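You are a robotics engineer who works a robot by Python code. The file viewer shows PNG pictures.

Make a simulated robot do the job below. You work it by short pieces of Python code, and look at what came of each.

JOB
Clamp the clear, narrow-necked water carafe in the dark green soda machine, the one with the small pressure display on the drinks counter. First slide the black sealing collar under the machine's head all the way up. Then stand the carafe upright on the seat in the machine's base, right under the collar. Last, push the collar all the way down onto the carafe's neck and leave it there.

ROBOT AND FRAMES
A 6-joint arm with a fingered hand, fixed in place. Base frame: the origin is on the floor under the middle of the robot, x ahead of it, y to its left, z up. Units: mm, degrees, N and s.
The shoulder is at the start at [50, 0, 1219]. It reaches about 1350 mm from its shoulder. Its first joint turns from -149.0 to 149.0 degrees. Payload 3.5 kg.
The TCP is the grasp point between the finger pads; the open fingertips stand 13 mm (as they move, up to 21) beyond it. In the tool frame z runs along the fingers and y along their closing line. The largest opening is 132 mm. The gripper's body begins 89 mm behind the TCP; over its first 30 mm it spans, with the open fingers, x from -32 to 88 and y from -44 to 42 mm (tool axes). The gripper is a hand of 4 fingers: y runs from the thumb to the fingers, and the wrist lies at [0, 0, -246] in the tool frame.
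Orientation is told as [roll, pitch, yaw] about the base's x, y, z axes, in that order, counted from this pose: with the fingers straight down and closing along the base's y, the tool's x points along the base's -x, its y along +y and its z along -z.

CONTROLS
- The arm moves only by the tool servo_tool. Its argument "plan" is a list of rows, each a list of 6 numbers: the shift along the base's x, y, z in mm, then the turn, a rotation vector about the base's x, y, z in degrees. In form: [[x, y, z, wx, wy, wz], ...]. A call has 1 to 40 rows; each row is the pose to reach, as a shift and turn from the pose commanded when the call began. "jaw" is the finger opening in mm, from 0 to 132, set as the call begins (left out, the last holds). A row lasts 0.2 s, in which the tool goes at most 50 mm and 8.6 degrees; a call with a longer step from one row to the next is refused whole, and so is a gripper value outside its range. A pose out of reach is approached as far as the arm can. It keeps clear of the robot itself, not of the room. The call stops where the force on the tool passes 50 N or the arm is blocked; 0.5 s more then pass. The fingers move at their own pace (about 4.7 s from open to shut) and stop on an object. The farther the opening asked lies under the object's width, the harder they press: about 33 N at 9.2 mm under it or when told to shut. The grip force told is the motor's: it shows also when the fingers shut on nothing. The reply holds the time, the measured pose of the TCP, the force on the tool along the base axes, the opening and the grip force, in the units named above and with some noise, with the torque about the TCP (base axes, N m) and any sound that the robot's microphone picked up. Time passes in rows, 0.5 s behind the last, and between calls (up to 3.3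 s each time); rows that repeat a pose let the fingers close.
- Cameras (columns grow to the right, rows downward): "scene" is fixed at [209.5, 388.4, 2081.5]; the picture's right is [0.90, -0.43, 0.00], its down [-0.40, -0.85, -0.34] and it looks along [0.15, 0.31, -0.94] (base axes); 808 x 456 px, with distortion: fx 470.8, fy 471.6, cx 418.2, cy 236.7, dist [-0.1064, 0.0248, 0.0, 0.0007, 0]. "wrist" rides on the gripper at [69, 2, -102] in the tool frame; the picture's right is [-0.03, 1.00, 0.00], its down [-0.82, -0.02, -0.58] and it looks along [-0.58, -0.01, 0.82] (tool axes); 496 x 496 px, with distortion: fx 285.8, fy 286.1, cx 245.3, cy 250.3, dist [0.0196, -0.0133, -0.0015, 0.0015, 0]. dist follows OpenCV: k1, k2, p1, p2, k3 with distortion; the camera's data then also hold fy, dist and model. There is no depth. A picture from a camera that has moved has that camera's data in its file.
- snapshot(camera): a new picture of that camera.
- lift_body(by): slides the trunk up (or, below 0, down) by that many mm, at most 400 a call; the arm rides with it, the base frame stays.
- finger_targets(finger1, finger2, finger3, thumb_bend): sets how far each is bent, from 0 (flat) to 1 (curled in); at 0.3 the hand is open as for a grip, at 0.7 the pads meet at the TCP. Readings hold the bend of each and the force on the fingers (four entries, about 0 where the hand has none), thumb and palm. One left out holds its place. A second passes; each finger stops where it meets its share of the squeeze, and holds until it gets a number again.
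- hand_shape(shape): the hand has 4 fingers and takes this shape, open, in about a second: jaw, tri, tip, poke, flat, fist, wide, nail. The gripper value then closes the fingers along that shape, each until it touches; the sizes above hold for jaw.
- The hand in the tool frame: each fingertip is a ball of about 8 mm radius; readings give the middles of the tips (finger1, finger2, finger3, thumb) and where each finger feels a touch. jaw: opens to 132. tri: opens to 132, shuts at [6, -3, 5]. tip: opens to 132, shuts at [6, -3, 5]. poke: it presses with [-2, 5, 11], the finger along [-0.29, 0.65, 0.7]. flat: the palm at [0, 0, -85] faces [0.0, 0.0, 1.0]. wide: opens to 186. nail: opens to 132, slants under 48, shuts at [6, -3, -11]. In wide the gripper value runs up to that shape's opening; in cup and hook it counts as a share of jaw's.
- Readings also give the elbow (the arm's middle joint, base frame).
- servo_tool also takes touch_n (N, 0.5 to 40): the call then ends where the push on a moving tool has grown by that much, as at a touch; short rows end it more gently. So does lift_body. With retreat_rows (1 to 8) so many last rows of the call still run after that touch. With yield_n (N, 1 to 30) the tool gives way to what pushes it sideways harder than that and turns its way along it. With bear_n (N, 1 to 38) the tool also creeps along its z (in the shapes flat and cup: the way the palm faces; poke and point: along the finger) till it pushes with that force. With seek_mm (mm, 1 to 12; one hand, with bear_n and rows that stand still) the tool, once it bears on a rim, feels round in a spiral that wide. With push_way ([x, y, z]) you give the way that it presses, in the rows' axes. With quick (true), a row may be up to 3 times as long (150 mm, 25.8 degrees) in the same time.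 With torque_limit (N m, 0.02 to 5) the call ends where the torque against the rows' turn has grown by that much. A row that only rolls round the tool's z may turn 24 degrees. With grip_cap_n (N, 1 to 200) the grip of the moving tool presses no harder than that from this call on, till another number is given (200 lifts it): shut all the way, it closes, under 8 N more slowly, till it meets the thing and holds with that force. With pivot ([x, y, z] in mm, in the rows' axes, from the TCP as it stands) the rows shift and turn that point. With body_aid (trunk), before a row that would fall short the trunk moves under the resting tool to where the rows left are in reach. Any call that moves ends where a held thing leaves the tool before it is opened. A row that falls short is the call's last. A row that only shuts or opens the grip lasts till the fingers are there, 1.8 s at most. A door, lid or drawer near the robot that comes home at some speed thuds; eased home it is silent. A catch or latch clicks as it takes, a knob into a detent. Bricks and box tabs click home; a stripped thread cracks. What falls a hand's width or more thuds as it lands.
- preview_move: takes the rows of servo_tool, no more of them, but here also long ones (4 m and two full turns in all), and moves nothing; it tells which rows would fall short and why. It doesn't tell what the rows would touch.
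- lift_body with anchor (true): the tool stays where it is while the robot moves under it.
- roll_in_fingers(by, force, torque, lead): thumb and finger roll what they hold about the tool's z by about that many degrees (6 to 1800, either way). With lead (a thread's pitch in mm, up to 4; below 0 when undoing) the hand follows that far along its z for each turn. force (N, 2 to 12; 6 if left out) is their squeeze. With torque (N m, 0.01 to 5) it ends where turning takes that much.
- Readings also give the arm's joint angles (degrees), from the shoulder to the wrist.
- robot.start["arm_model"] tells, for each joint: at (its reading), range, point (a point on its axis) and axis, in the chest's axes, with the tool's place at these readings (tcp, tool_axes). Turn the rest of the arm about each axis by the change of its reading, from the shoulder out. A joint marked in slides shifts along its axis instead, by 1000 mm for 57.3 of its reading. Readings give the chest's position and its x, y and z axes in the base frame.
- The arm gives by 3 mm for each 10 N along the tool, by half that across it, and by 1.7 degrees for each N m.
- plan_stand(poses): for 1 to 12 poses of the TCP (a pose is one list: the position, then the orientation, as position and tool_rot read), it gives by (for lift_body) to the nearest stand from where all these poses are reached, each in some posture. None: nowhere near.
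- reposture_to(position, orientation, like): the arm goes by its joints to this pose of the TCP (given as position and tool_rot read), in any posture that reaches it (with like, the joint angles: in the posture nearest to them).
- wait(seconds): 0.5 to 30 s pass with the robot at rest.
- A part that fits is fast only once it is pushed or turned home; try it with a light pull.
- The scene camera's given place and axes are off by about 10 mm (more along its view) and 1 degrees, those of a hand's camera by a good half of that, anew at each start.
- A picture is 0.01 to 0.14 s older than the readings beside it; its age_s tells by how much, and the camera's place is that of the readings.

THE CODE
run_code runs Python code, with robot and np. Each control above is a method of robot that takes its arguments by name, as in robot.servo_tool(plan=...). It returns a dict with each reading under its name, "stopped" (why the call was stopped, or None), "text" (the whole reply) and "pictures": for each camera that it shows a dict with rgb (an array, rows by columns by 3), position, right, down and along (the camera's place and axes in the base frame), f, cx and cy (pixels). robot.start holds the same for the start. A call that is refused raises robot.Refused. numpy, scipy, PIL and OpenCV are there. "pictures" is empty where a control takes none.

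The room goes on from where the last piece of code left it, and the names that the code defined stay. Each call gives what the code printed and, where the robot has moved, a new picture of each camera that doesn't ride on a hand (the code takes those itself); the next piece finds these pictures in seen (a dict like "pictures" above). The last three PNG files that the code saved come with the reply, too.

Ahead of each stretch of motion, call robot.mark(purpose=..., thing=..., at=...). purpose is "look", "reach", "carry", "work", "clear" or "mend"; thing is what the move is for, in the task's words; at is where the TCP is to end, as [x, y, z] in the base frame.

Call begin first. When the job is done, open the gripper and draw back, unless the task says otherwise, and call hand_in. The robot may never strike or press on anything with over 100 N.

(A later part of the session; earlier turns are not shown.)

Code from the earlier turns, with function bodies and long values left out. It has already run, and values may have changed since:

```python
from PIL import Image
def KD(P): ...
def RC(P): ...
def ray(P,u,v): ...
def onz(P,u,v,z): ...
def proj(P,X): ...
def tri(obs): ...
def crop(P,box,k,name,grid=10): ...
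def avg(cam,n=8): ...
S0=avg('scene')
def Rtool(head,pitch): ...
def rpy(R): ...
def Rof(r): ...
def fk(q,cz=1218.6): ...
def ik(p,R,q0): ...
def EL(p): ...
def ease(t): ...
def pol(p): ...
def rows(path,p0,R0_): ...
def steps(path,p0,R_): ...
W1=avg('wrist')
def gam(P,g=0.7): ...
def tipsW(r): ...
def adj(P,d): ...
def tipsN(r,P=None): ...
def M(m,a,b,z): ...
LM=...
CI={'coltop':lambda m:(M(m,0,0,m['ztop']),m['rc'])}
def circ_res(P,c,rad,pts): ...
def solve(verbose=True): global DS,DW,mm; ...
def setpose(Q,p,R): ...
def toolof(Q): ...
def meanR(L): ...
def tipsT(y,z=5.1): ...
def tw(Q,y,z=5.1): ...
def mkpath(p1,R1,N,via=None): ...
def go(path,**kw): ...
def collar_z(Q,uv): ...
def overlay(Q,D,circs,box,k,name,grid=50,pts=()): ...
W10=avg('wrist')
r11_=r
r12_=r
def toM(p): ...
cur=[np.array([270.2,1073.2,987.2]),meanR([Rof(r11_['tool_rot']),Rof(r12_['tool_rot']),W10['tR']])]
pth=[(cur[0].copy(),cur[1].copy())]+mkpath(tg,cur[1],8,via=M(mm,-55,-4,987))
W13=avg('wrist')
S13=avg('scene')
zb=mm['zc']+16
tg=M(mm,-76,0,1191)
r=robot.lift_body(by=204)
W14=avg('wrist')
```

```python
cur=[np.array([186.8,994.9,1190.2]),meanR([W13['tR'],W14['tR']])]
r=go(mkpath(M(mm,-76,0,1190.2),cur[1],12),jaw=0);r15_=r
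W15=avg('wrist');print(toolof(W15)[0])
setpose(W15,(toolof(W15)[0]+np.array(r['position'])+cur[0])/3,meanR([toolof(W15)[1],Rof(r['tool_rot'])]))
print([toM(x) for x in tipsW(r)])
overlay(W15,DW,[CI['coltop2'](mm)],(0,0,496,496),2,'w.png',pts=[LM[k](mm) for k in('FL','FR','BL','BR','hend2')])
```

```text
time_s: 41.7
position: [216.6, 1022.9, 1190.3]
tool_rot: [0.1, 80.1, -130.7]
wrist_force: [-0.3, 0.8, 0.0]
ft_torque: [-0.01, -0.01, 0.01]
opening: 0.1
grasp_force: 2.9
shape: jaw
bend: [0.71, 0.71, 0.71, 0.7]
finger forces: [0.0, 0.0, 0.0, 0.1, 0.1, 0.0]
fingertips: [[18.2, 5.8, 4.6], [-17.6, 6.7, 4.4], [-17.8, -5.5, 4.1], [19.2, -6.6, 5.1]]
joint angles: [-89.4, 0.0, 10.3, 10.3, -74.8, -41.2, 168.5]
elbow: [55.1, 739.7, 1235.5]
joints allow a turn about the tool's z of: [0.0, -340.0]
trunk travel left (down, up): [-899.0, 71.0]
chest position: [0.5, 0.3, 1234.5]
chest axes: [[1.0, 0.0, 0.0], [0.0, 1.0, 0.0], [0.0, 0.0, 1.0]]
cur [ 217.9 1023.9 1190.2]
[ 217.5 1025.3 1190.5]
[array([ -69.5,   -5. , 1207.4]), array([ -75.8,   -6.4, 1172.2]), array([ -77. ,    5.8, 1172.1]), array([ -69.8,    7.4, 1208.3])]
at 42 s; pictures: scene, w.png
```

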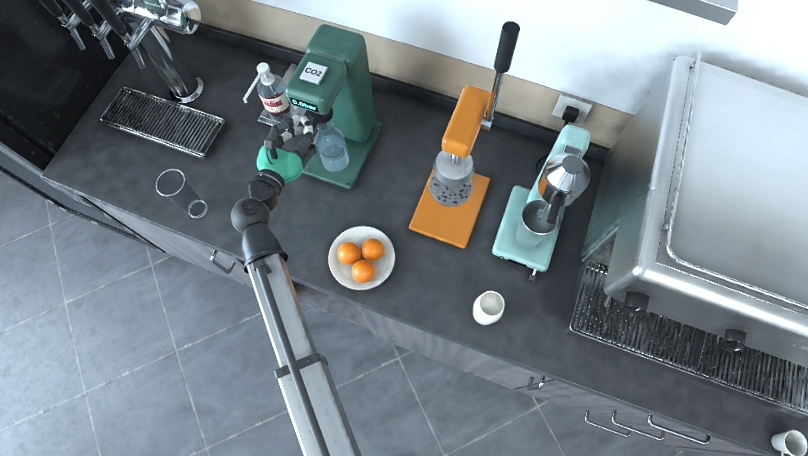

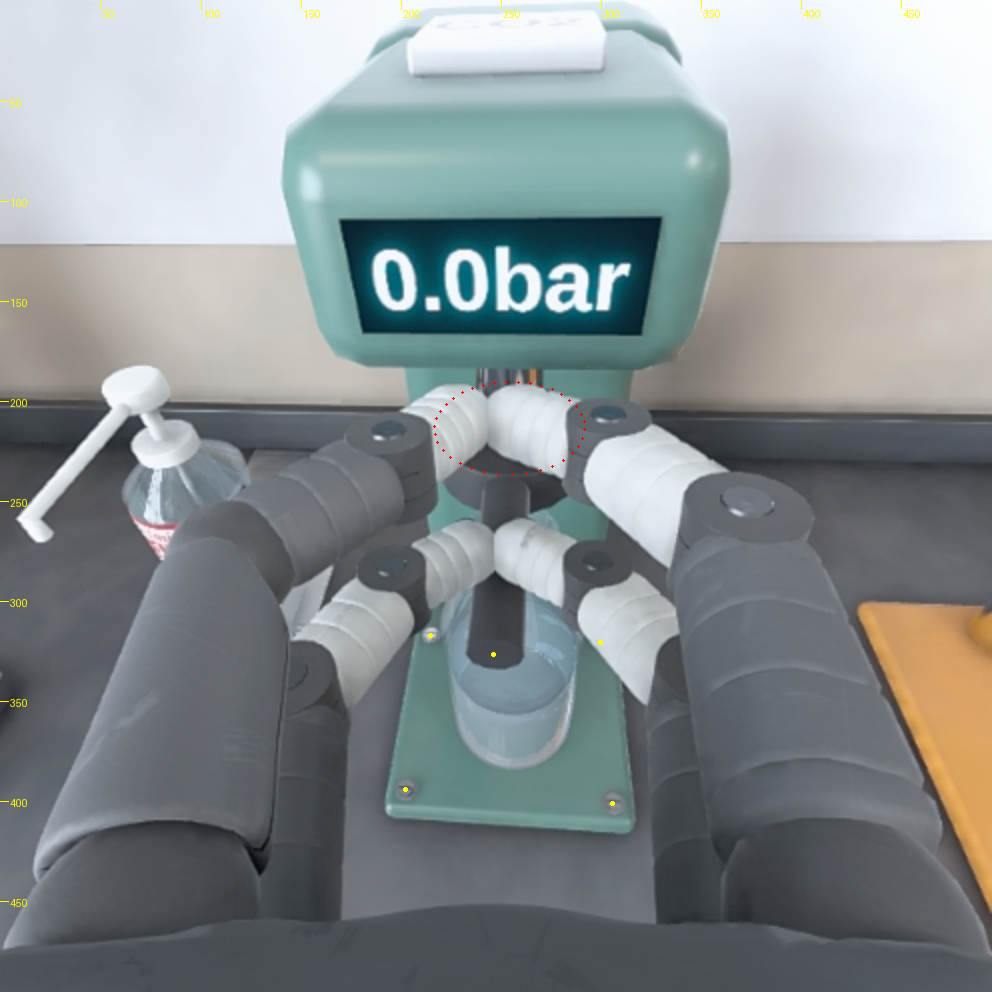

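```python
robot.mark(purpose='work',thing='black sealing collar',at=[217.,1024.,1138.])
r=robot.lift_body(by=-70,touch_n=18);print(r['text']);r16_=r
W16=avg('wrist');S16=avg('scene');print(toolof(W16)[0])
setpose(W16,(toolof(W16)[0]+np.array(r['position']))/2,meanR([toolof(W16)[1],Rof(r['tool_rot'])]))
overlay(W16,DW,[(M(mm,0,0,zb+2),mm['rb']),(M(mm,0,0,zb+mm['ch']),mm['rc'])],(0,0,496,496),2,'w.png',pts=[LM[k](mm) for k in('FL','FR','BL','BR')])
overlay(S16,DS,[(M(mm,0,0,zb+mm['ch']),mm['rc']),(M(mm,0,0,zb+2),mm['rb'])],(280,90,380,200),9,'c.png',grid=10)
```

```text
time_s: 45.7
position: [216.0, 1022.4, 1138.7]
tool_rot: [2.7, 80.9, -128.2]
wrist_force: [-0.5, -0.4, 10.6]
ft_torque: [-0.05, 0.01, 0.0]
opening: 0.1
grasp_force: 3.1
shape: jaw
bend: [0.71, 0.71, 0.71, 0.7]
finger forces: [0.1, 6.7, 6.6, 0.1, 0.0, 0.1]
fingertips: [[18.2, 5.8, 4.6], [-17.6, 6.9, 5.2], [-18.5, -6.6, 4.5], [19.2, -6.6, 5.1]]
touch: [-, [-21.9, 4.2, 9.1], [-22.8, -3.2, 6.7], -]
joint angles: [-89.4, 0.0, 10.3, 10.3, -75.8, -41.0, 168.7]
elbow: [57.8, 739.2, 1178.8]
trunk travel left (down, up): [-844.0, 126.0]
chest position: [0.0, -0.9, 1178.3]
chest axes: [[1.0, 0.0, 0.0003], [0.0, 1.0, 0.001], [-0.0003, -0.001, 1.0]]
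stopped: the force on the tool changed by as much as was asked; the commanded pose is now the measured one
[ 218.  1023.2 1139.6]
at 46 s; pictures: scene, w.png, c.png
```

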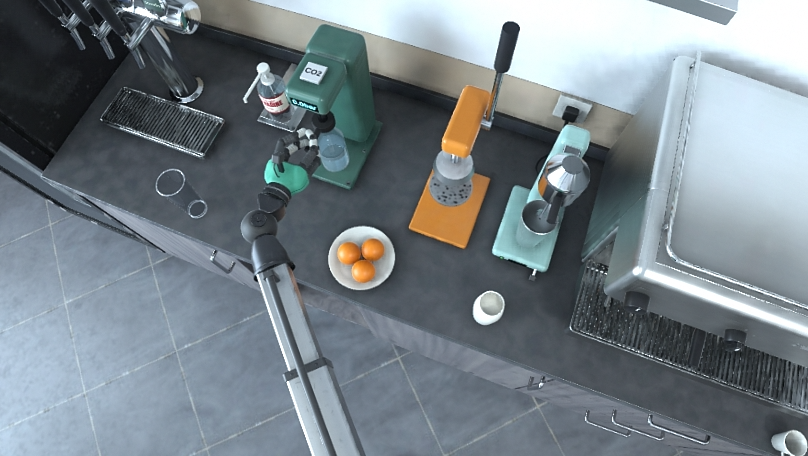

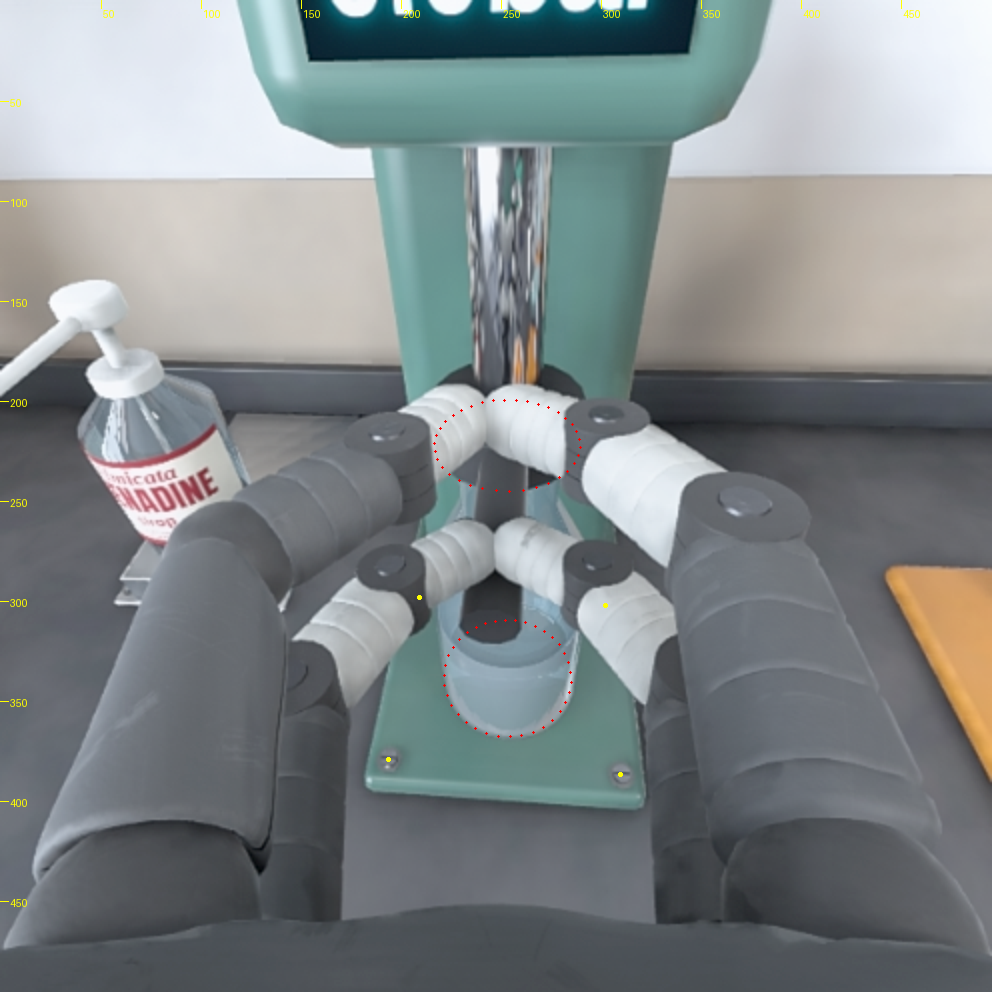

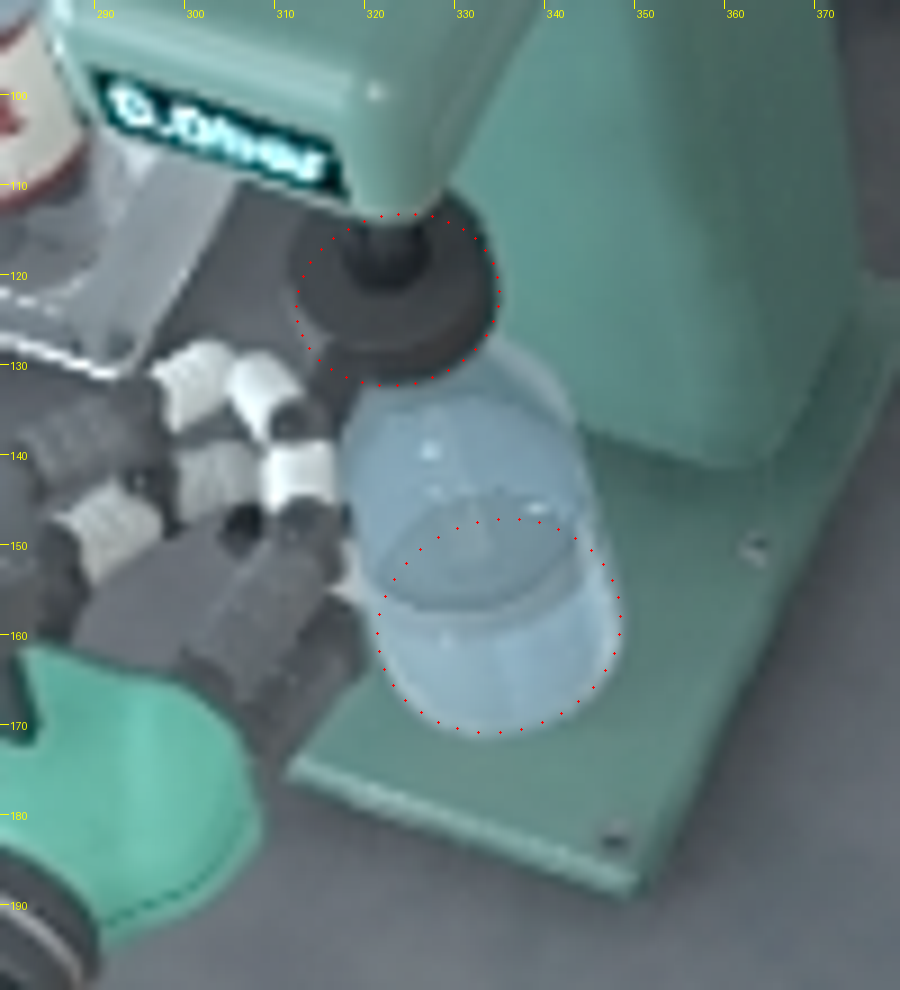

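```python
r=robot.lift_body(by=-15,touch_n=15);print(r['text']);r17_=r
W17=avg('wrist');print(toolof(W17)[0])
setpose(W17,(toolof(W17)[0]+np.array(r['position']))/2,meanR([toolof(W17)[1],Rof(r['tool_rot'])]))
overlay(W17,DW,[(M(mm,0,0,zb+2),mm['rb']),(M(mm,0,0,zb+mm['ch']),mm['rc'])],(0,0,496,496),2,'w.png',pts=[LM[k](mm) for k in('FL','FR','BL','BR')])
```

```text
time_s: 46.9
position: [217.6, 1023.3, 1140.1]
tool_rot: [5.6, 81.0, -124.8]
wrist_force: [0.3, -2.1, 12.1]
ft_torque: [-0.03, -0.06, -0.04]
opening: 0.1
grasp_force: 3.2
shape: jaw
bend: [0.71, 0.7, 0.71, 0.7]
finger forces: [0.0, 7.8, 7.6, 0.1, 0.0, 0.1]
fingertips: [[18.2, 5.8, 4.6], [-17.6, 6.9, 5.2], [-18.6, -5.7, 5.2], [19.2, -6.6, 5.1]]
touch: [-, [-23.7, 3.6, 8.5], [-22.9, -2.9, 6.0], -]
joint angles: [-89.5, 0.0, 10.3, 10.3, -76.3, -40.9, 168.6]
elbow: [56.2, 738.5, 1174.5]
trunk travel left (down, up): [-841.0, 129.0]
chest position: [-0.1, -1.4, 1176.1]
chest axes: [[1.0, 0.0, 0.0002], [0.0, 1.0, 0.0013], [-0.0002, -0.0013, 1.0]]
stopped: the force on the tool changed by as much as was asked; the commanded pose is now the measured one
[ 216.9 1022.8 1137.7]
at 47 s; pictures: scene, w.png
```

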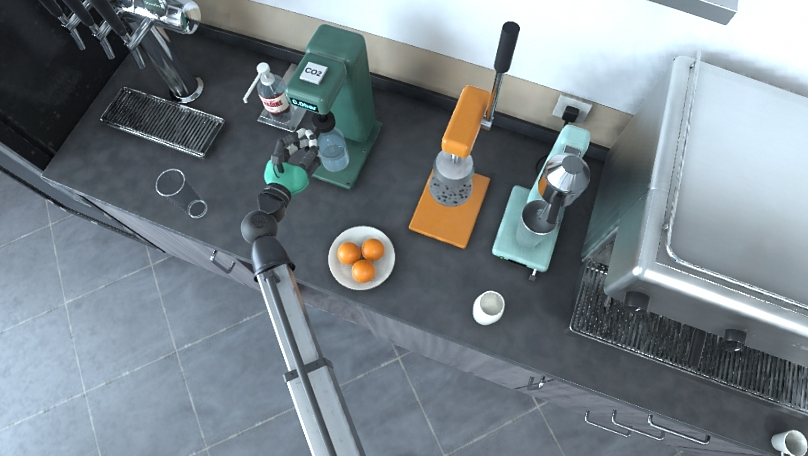

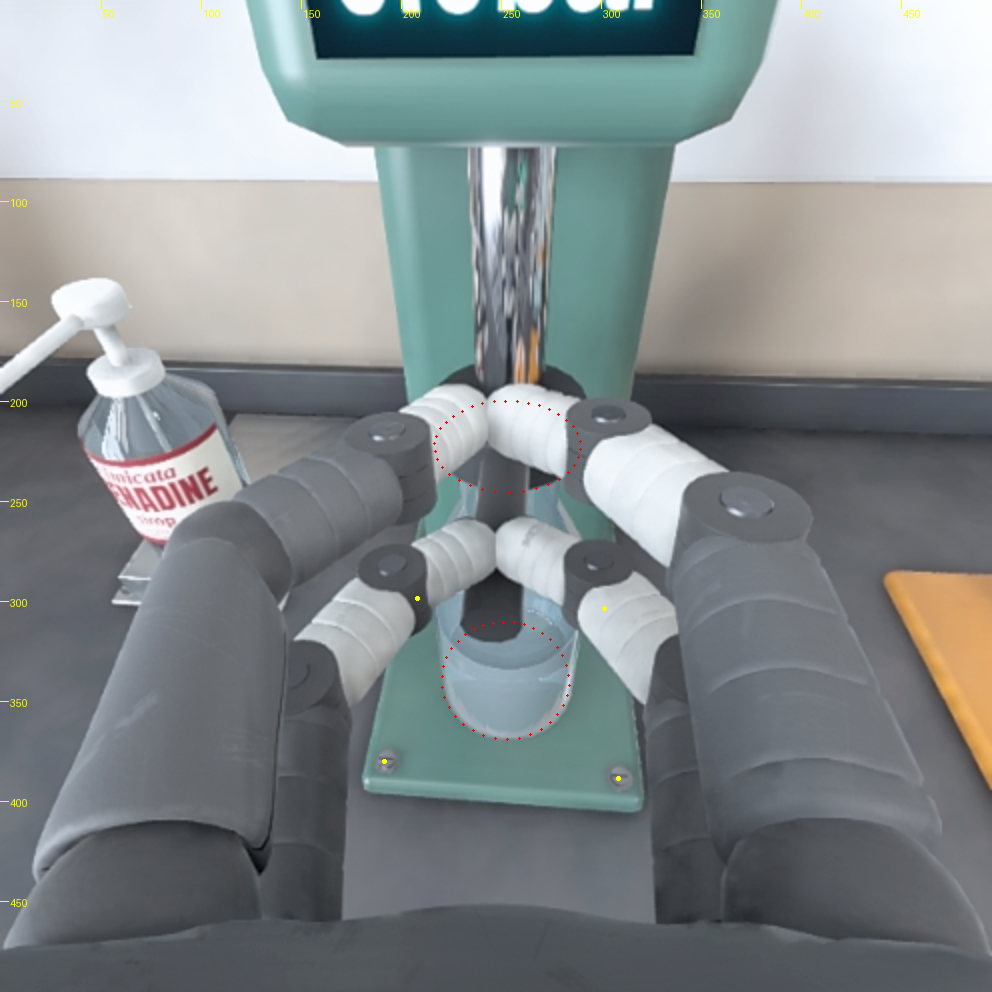

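```python
tg=M(mm,-215,0,1147)
robot.mark(purpose='clear',thing='black sealing collar',at=[float(x) for x in tg])
r=robot.lift_body(by=12);print(r['position'],r['wrist_force'])
cur=[np.array(r['position']),Rof(r['tool_rot'])]
pth=mkpath(tg,Rtool(55,10),12)
pv=robot.preview_move(plan=rows(pth,*cur))['text'];print(pv);assert 'every row' in pv
r=go(pth,jaw=132)
W18=avg('wrist');S18=avg('scene')
setpose(W18,(toolof(W18)[0]+np.array(r['position']))/2,meanR([toolof(W18)[1],Rof(r['tool_rot'])]))
crop(gam(W18),(0,0,496,496),2,'w.png',grid=50)
overlay(W18,DW,[(M(mm,0,0,zb+2),mm['rb']),(M(mm,0,0,mm['ztop']+25-40),mm['rc'])],(210,100,370,320),5,'a.png',pts=[LM[k](mm) for k in('FL','FR','BL','BR')])
Image.fromarray(np.clip(np.abs(S18['rgb'].astype(int)-S0['rgb'])*3,0,255).astype(np.uint8)).save('c.png')
```

```text
[216.9, 1024.9, 1148.1] [0.5, 0.4, 0.0]
every row is in reach
fingertips at the last pose, as now bent (base frame): [[130.0, 928.0, 1163.0], [126.0, 923.0, 1127.0], [116.0, 930.0, 1127.0], [119.0, 935.0, 1164.0]]
time_s: 50.5
position: [119.0, 925.0, 1145.4]
tool_rot: [-0.8, 80.2, -126.1]
wrist_force: [0.8, 0.0, 0.3]
ft_torque: [0.01, -0.02, 0.02]
opening: 131.5
grasp_force: 0.1
shape: jaw
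bend: [0.3, 0.3, 0.3, 0.3]
finger forces: [0.0, 0.1, 0.0, 0.1, 0.1, 0.0]
fingertips: [[18.0, 74.6, 5.0], [-18.6, 74.7, 4.2], [-18.0, -73.3, 5.7], [18.7, -73.5, 4.8]]
joint angles: [-95.5, 0.0, 7.2, 7.2, -75.2, -41.8, 169.0]
elbow: [-12.2, 627.7, 1185.1]
joints allow a turn about the tool's z of: [0.0, -340.0]
trunk travel left (down, up): [-853.0, 117.0]
chest position: [0.3, 0.3, 1187.8]
chest axes: [[1.0, 0.0, 0.0], [0.0, 1.0, -0.0001], [0.0, 0.0001, 1.0]]
cur [ 119.9  925.3 1145. ]
at 51 s; pictures: scene, w.png, a.png, c.png
```

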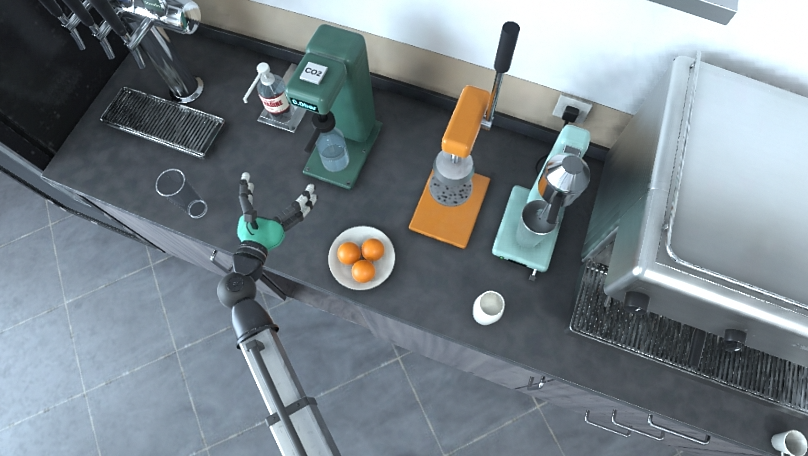

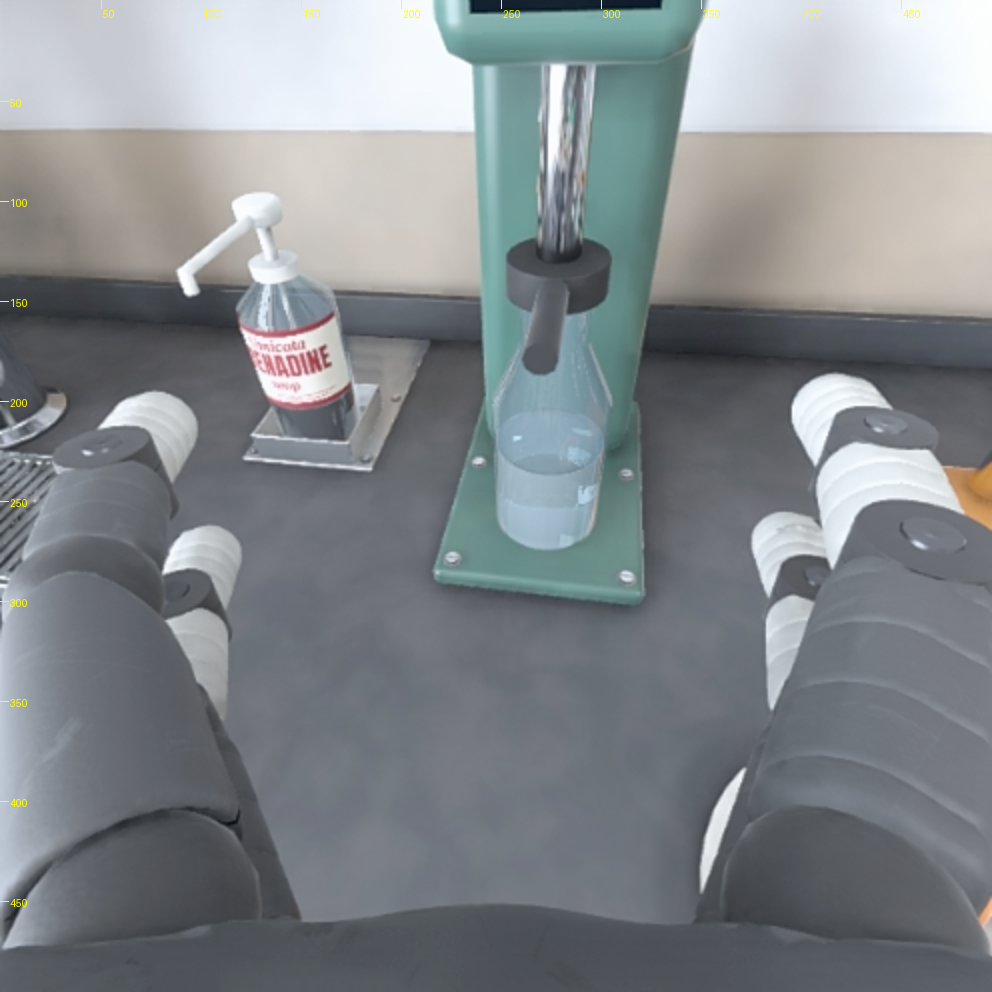

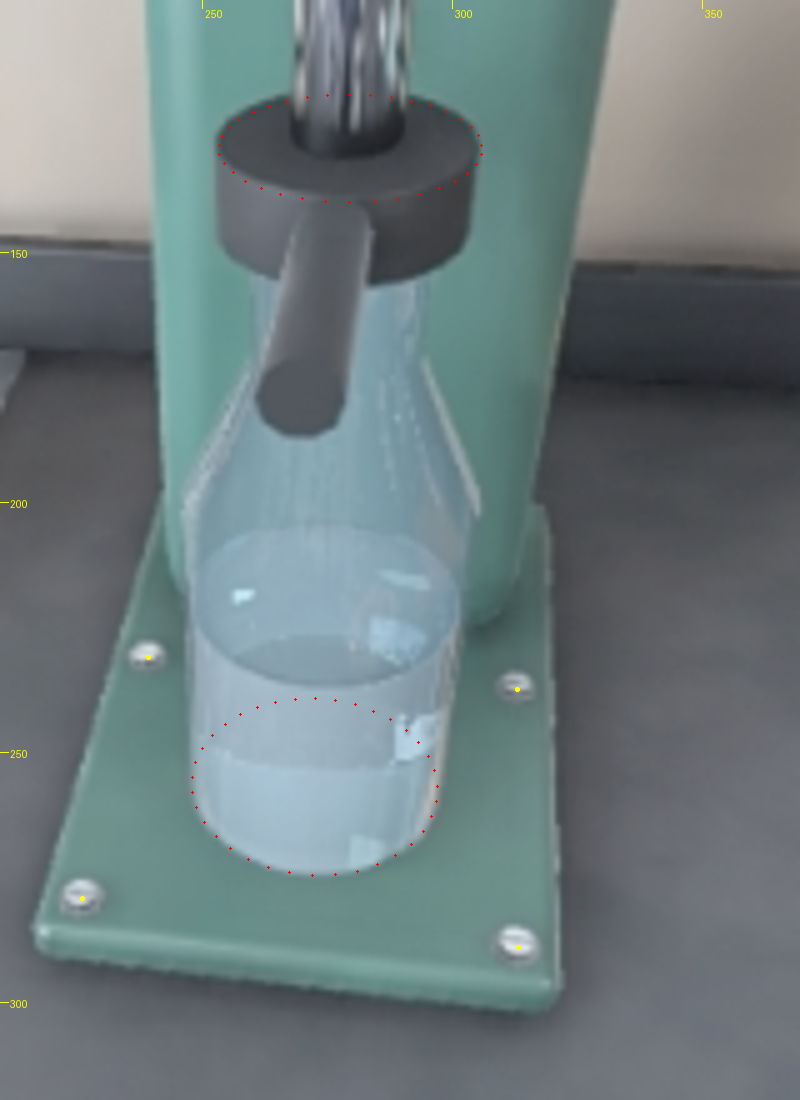

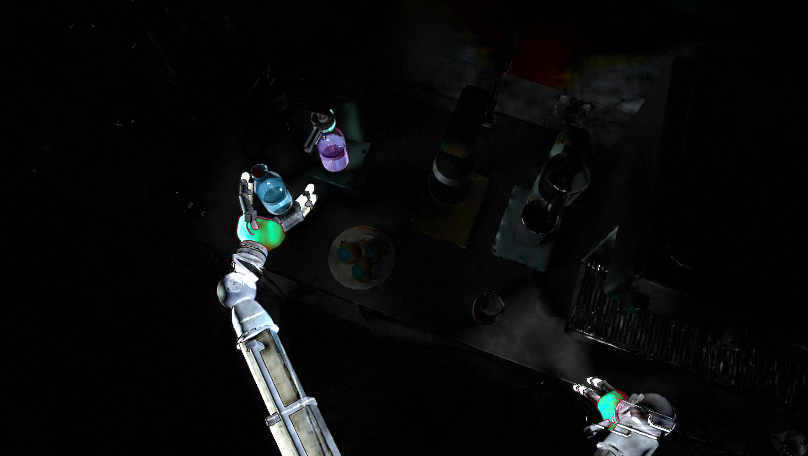

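Request:
hand_in()

```text
Handed in.
```

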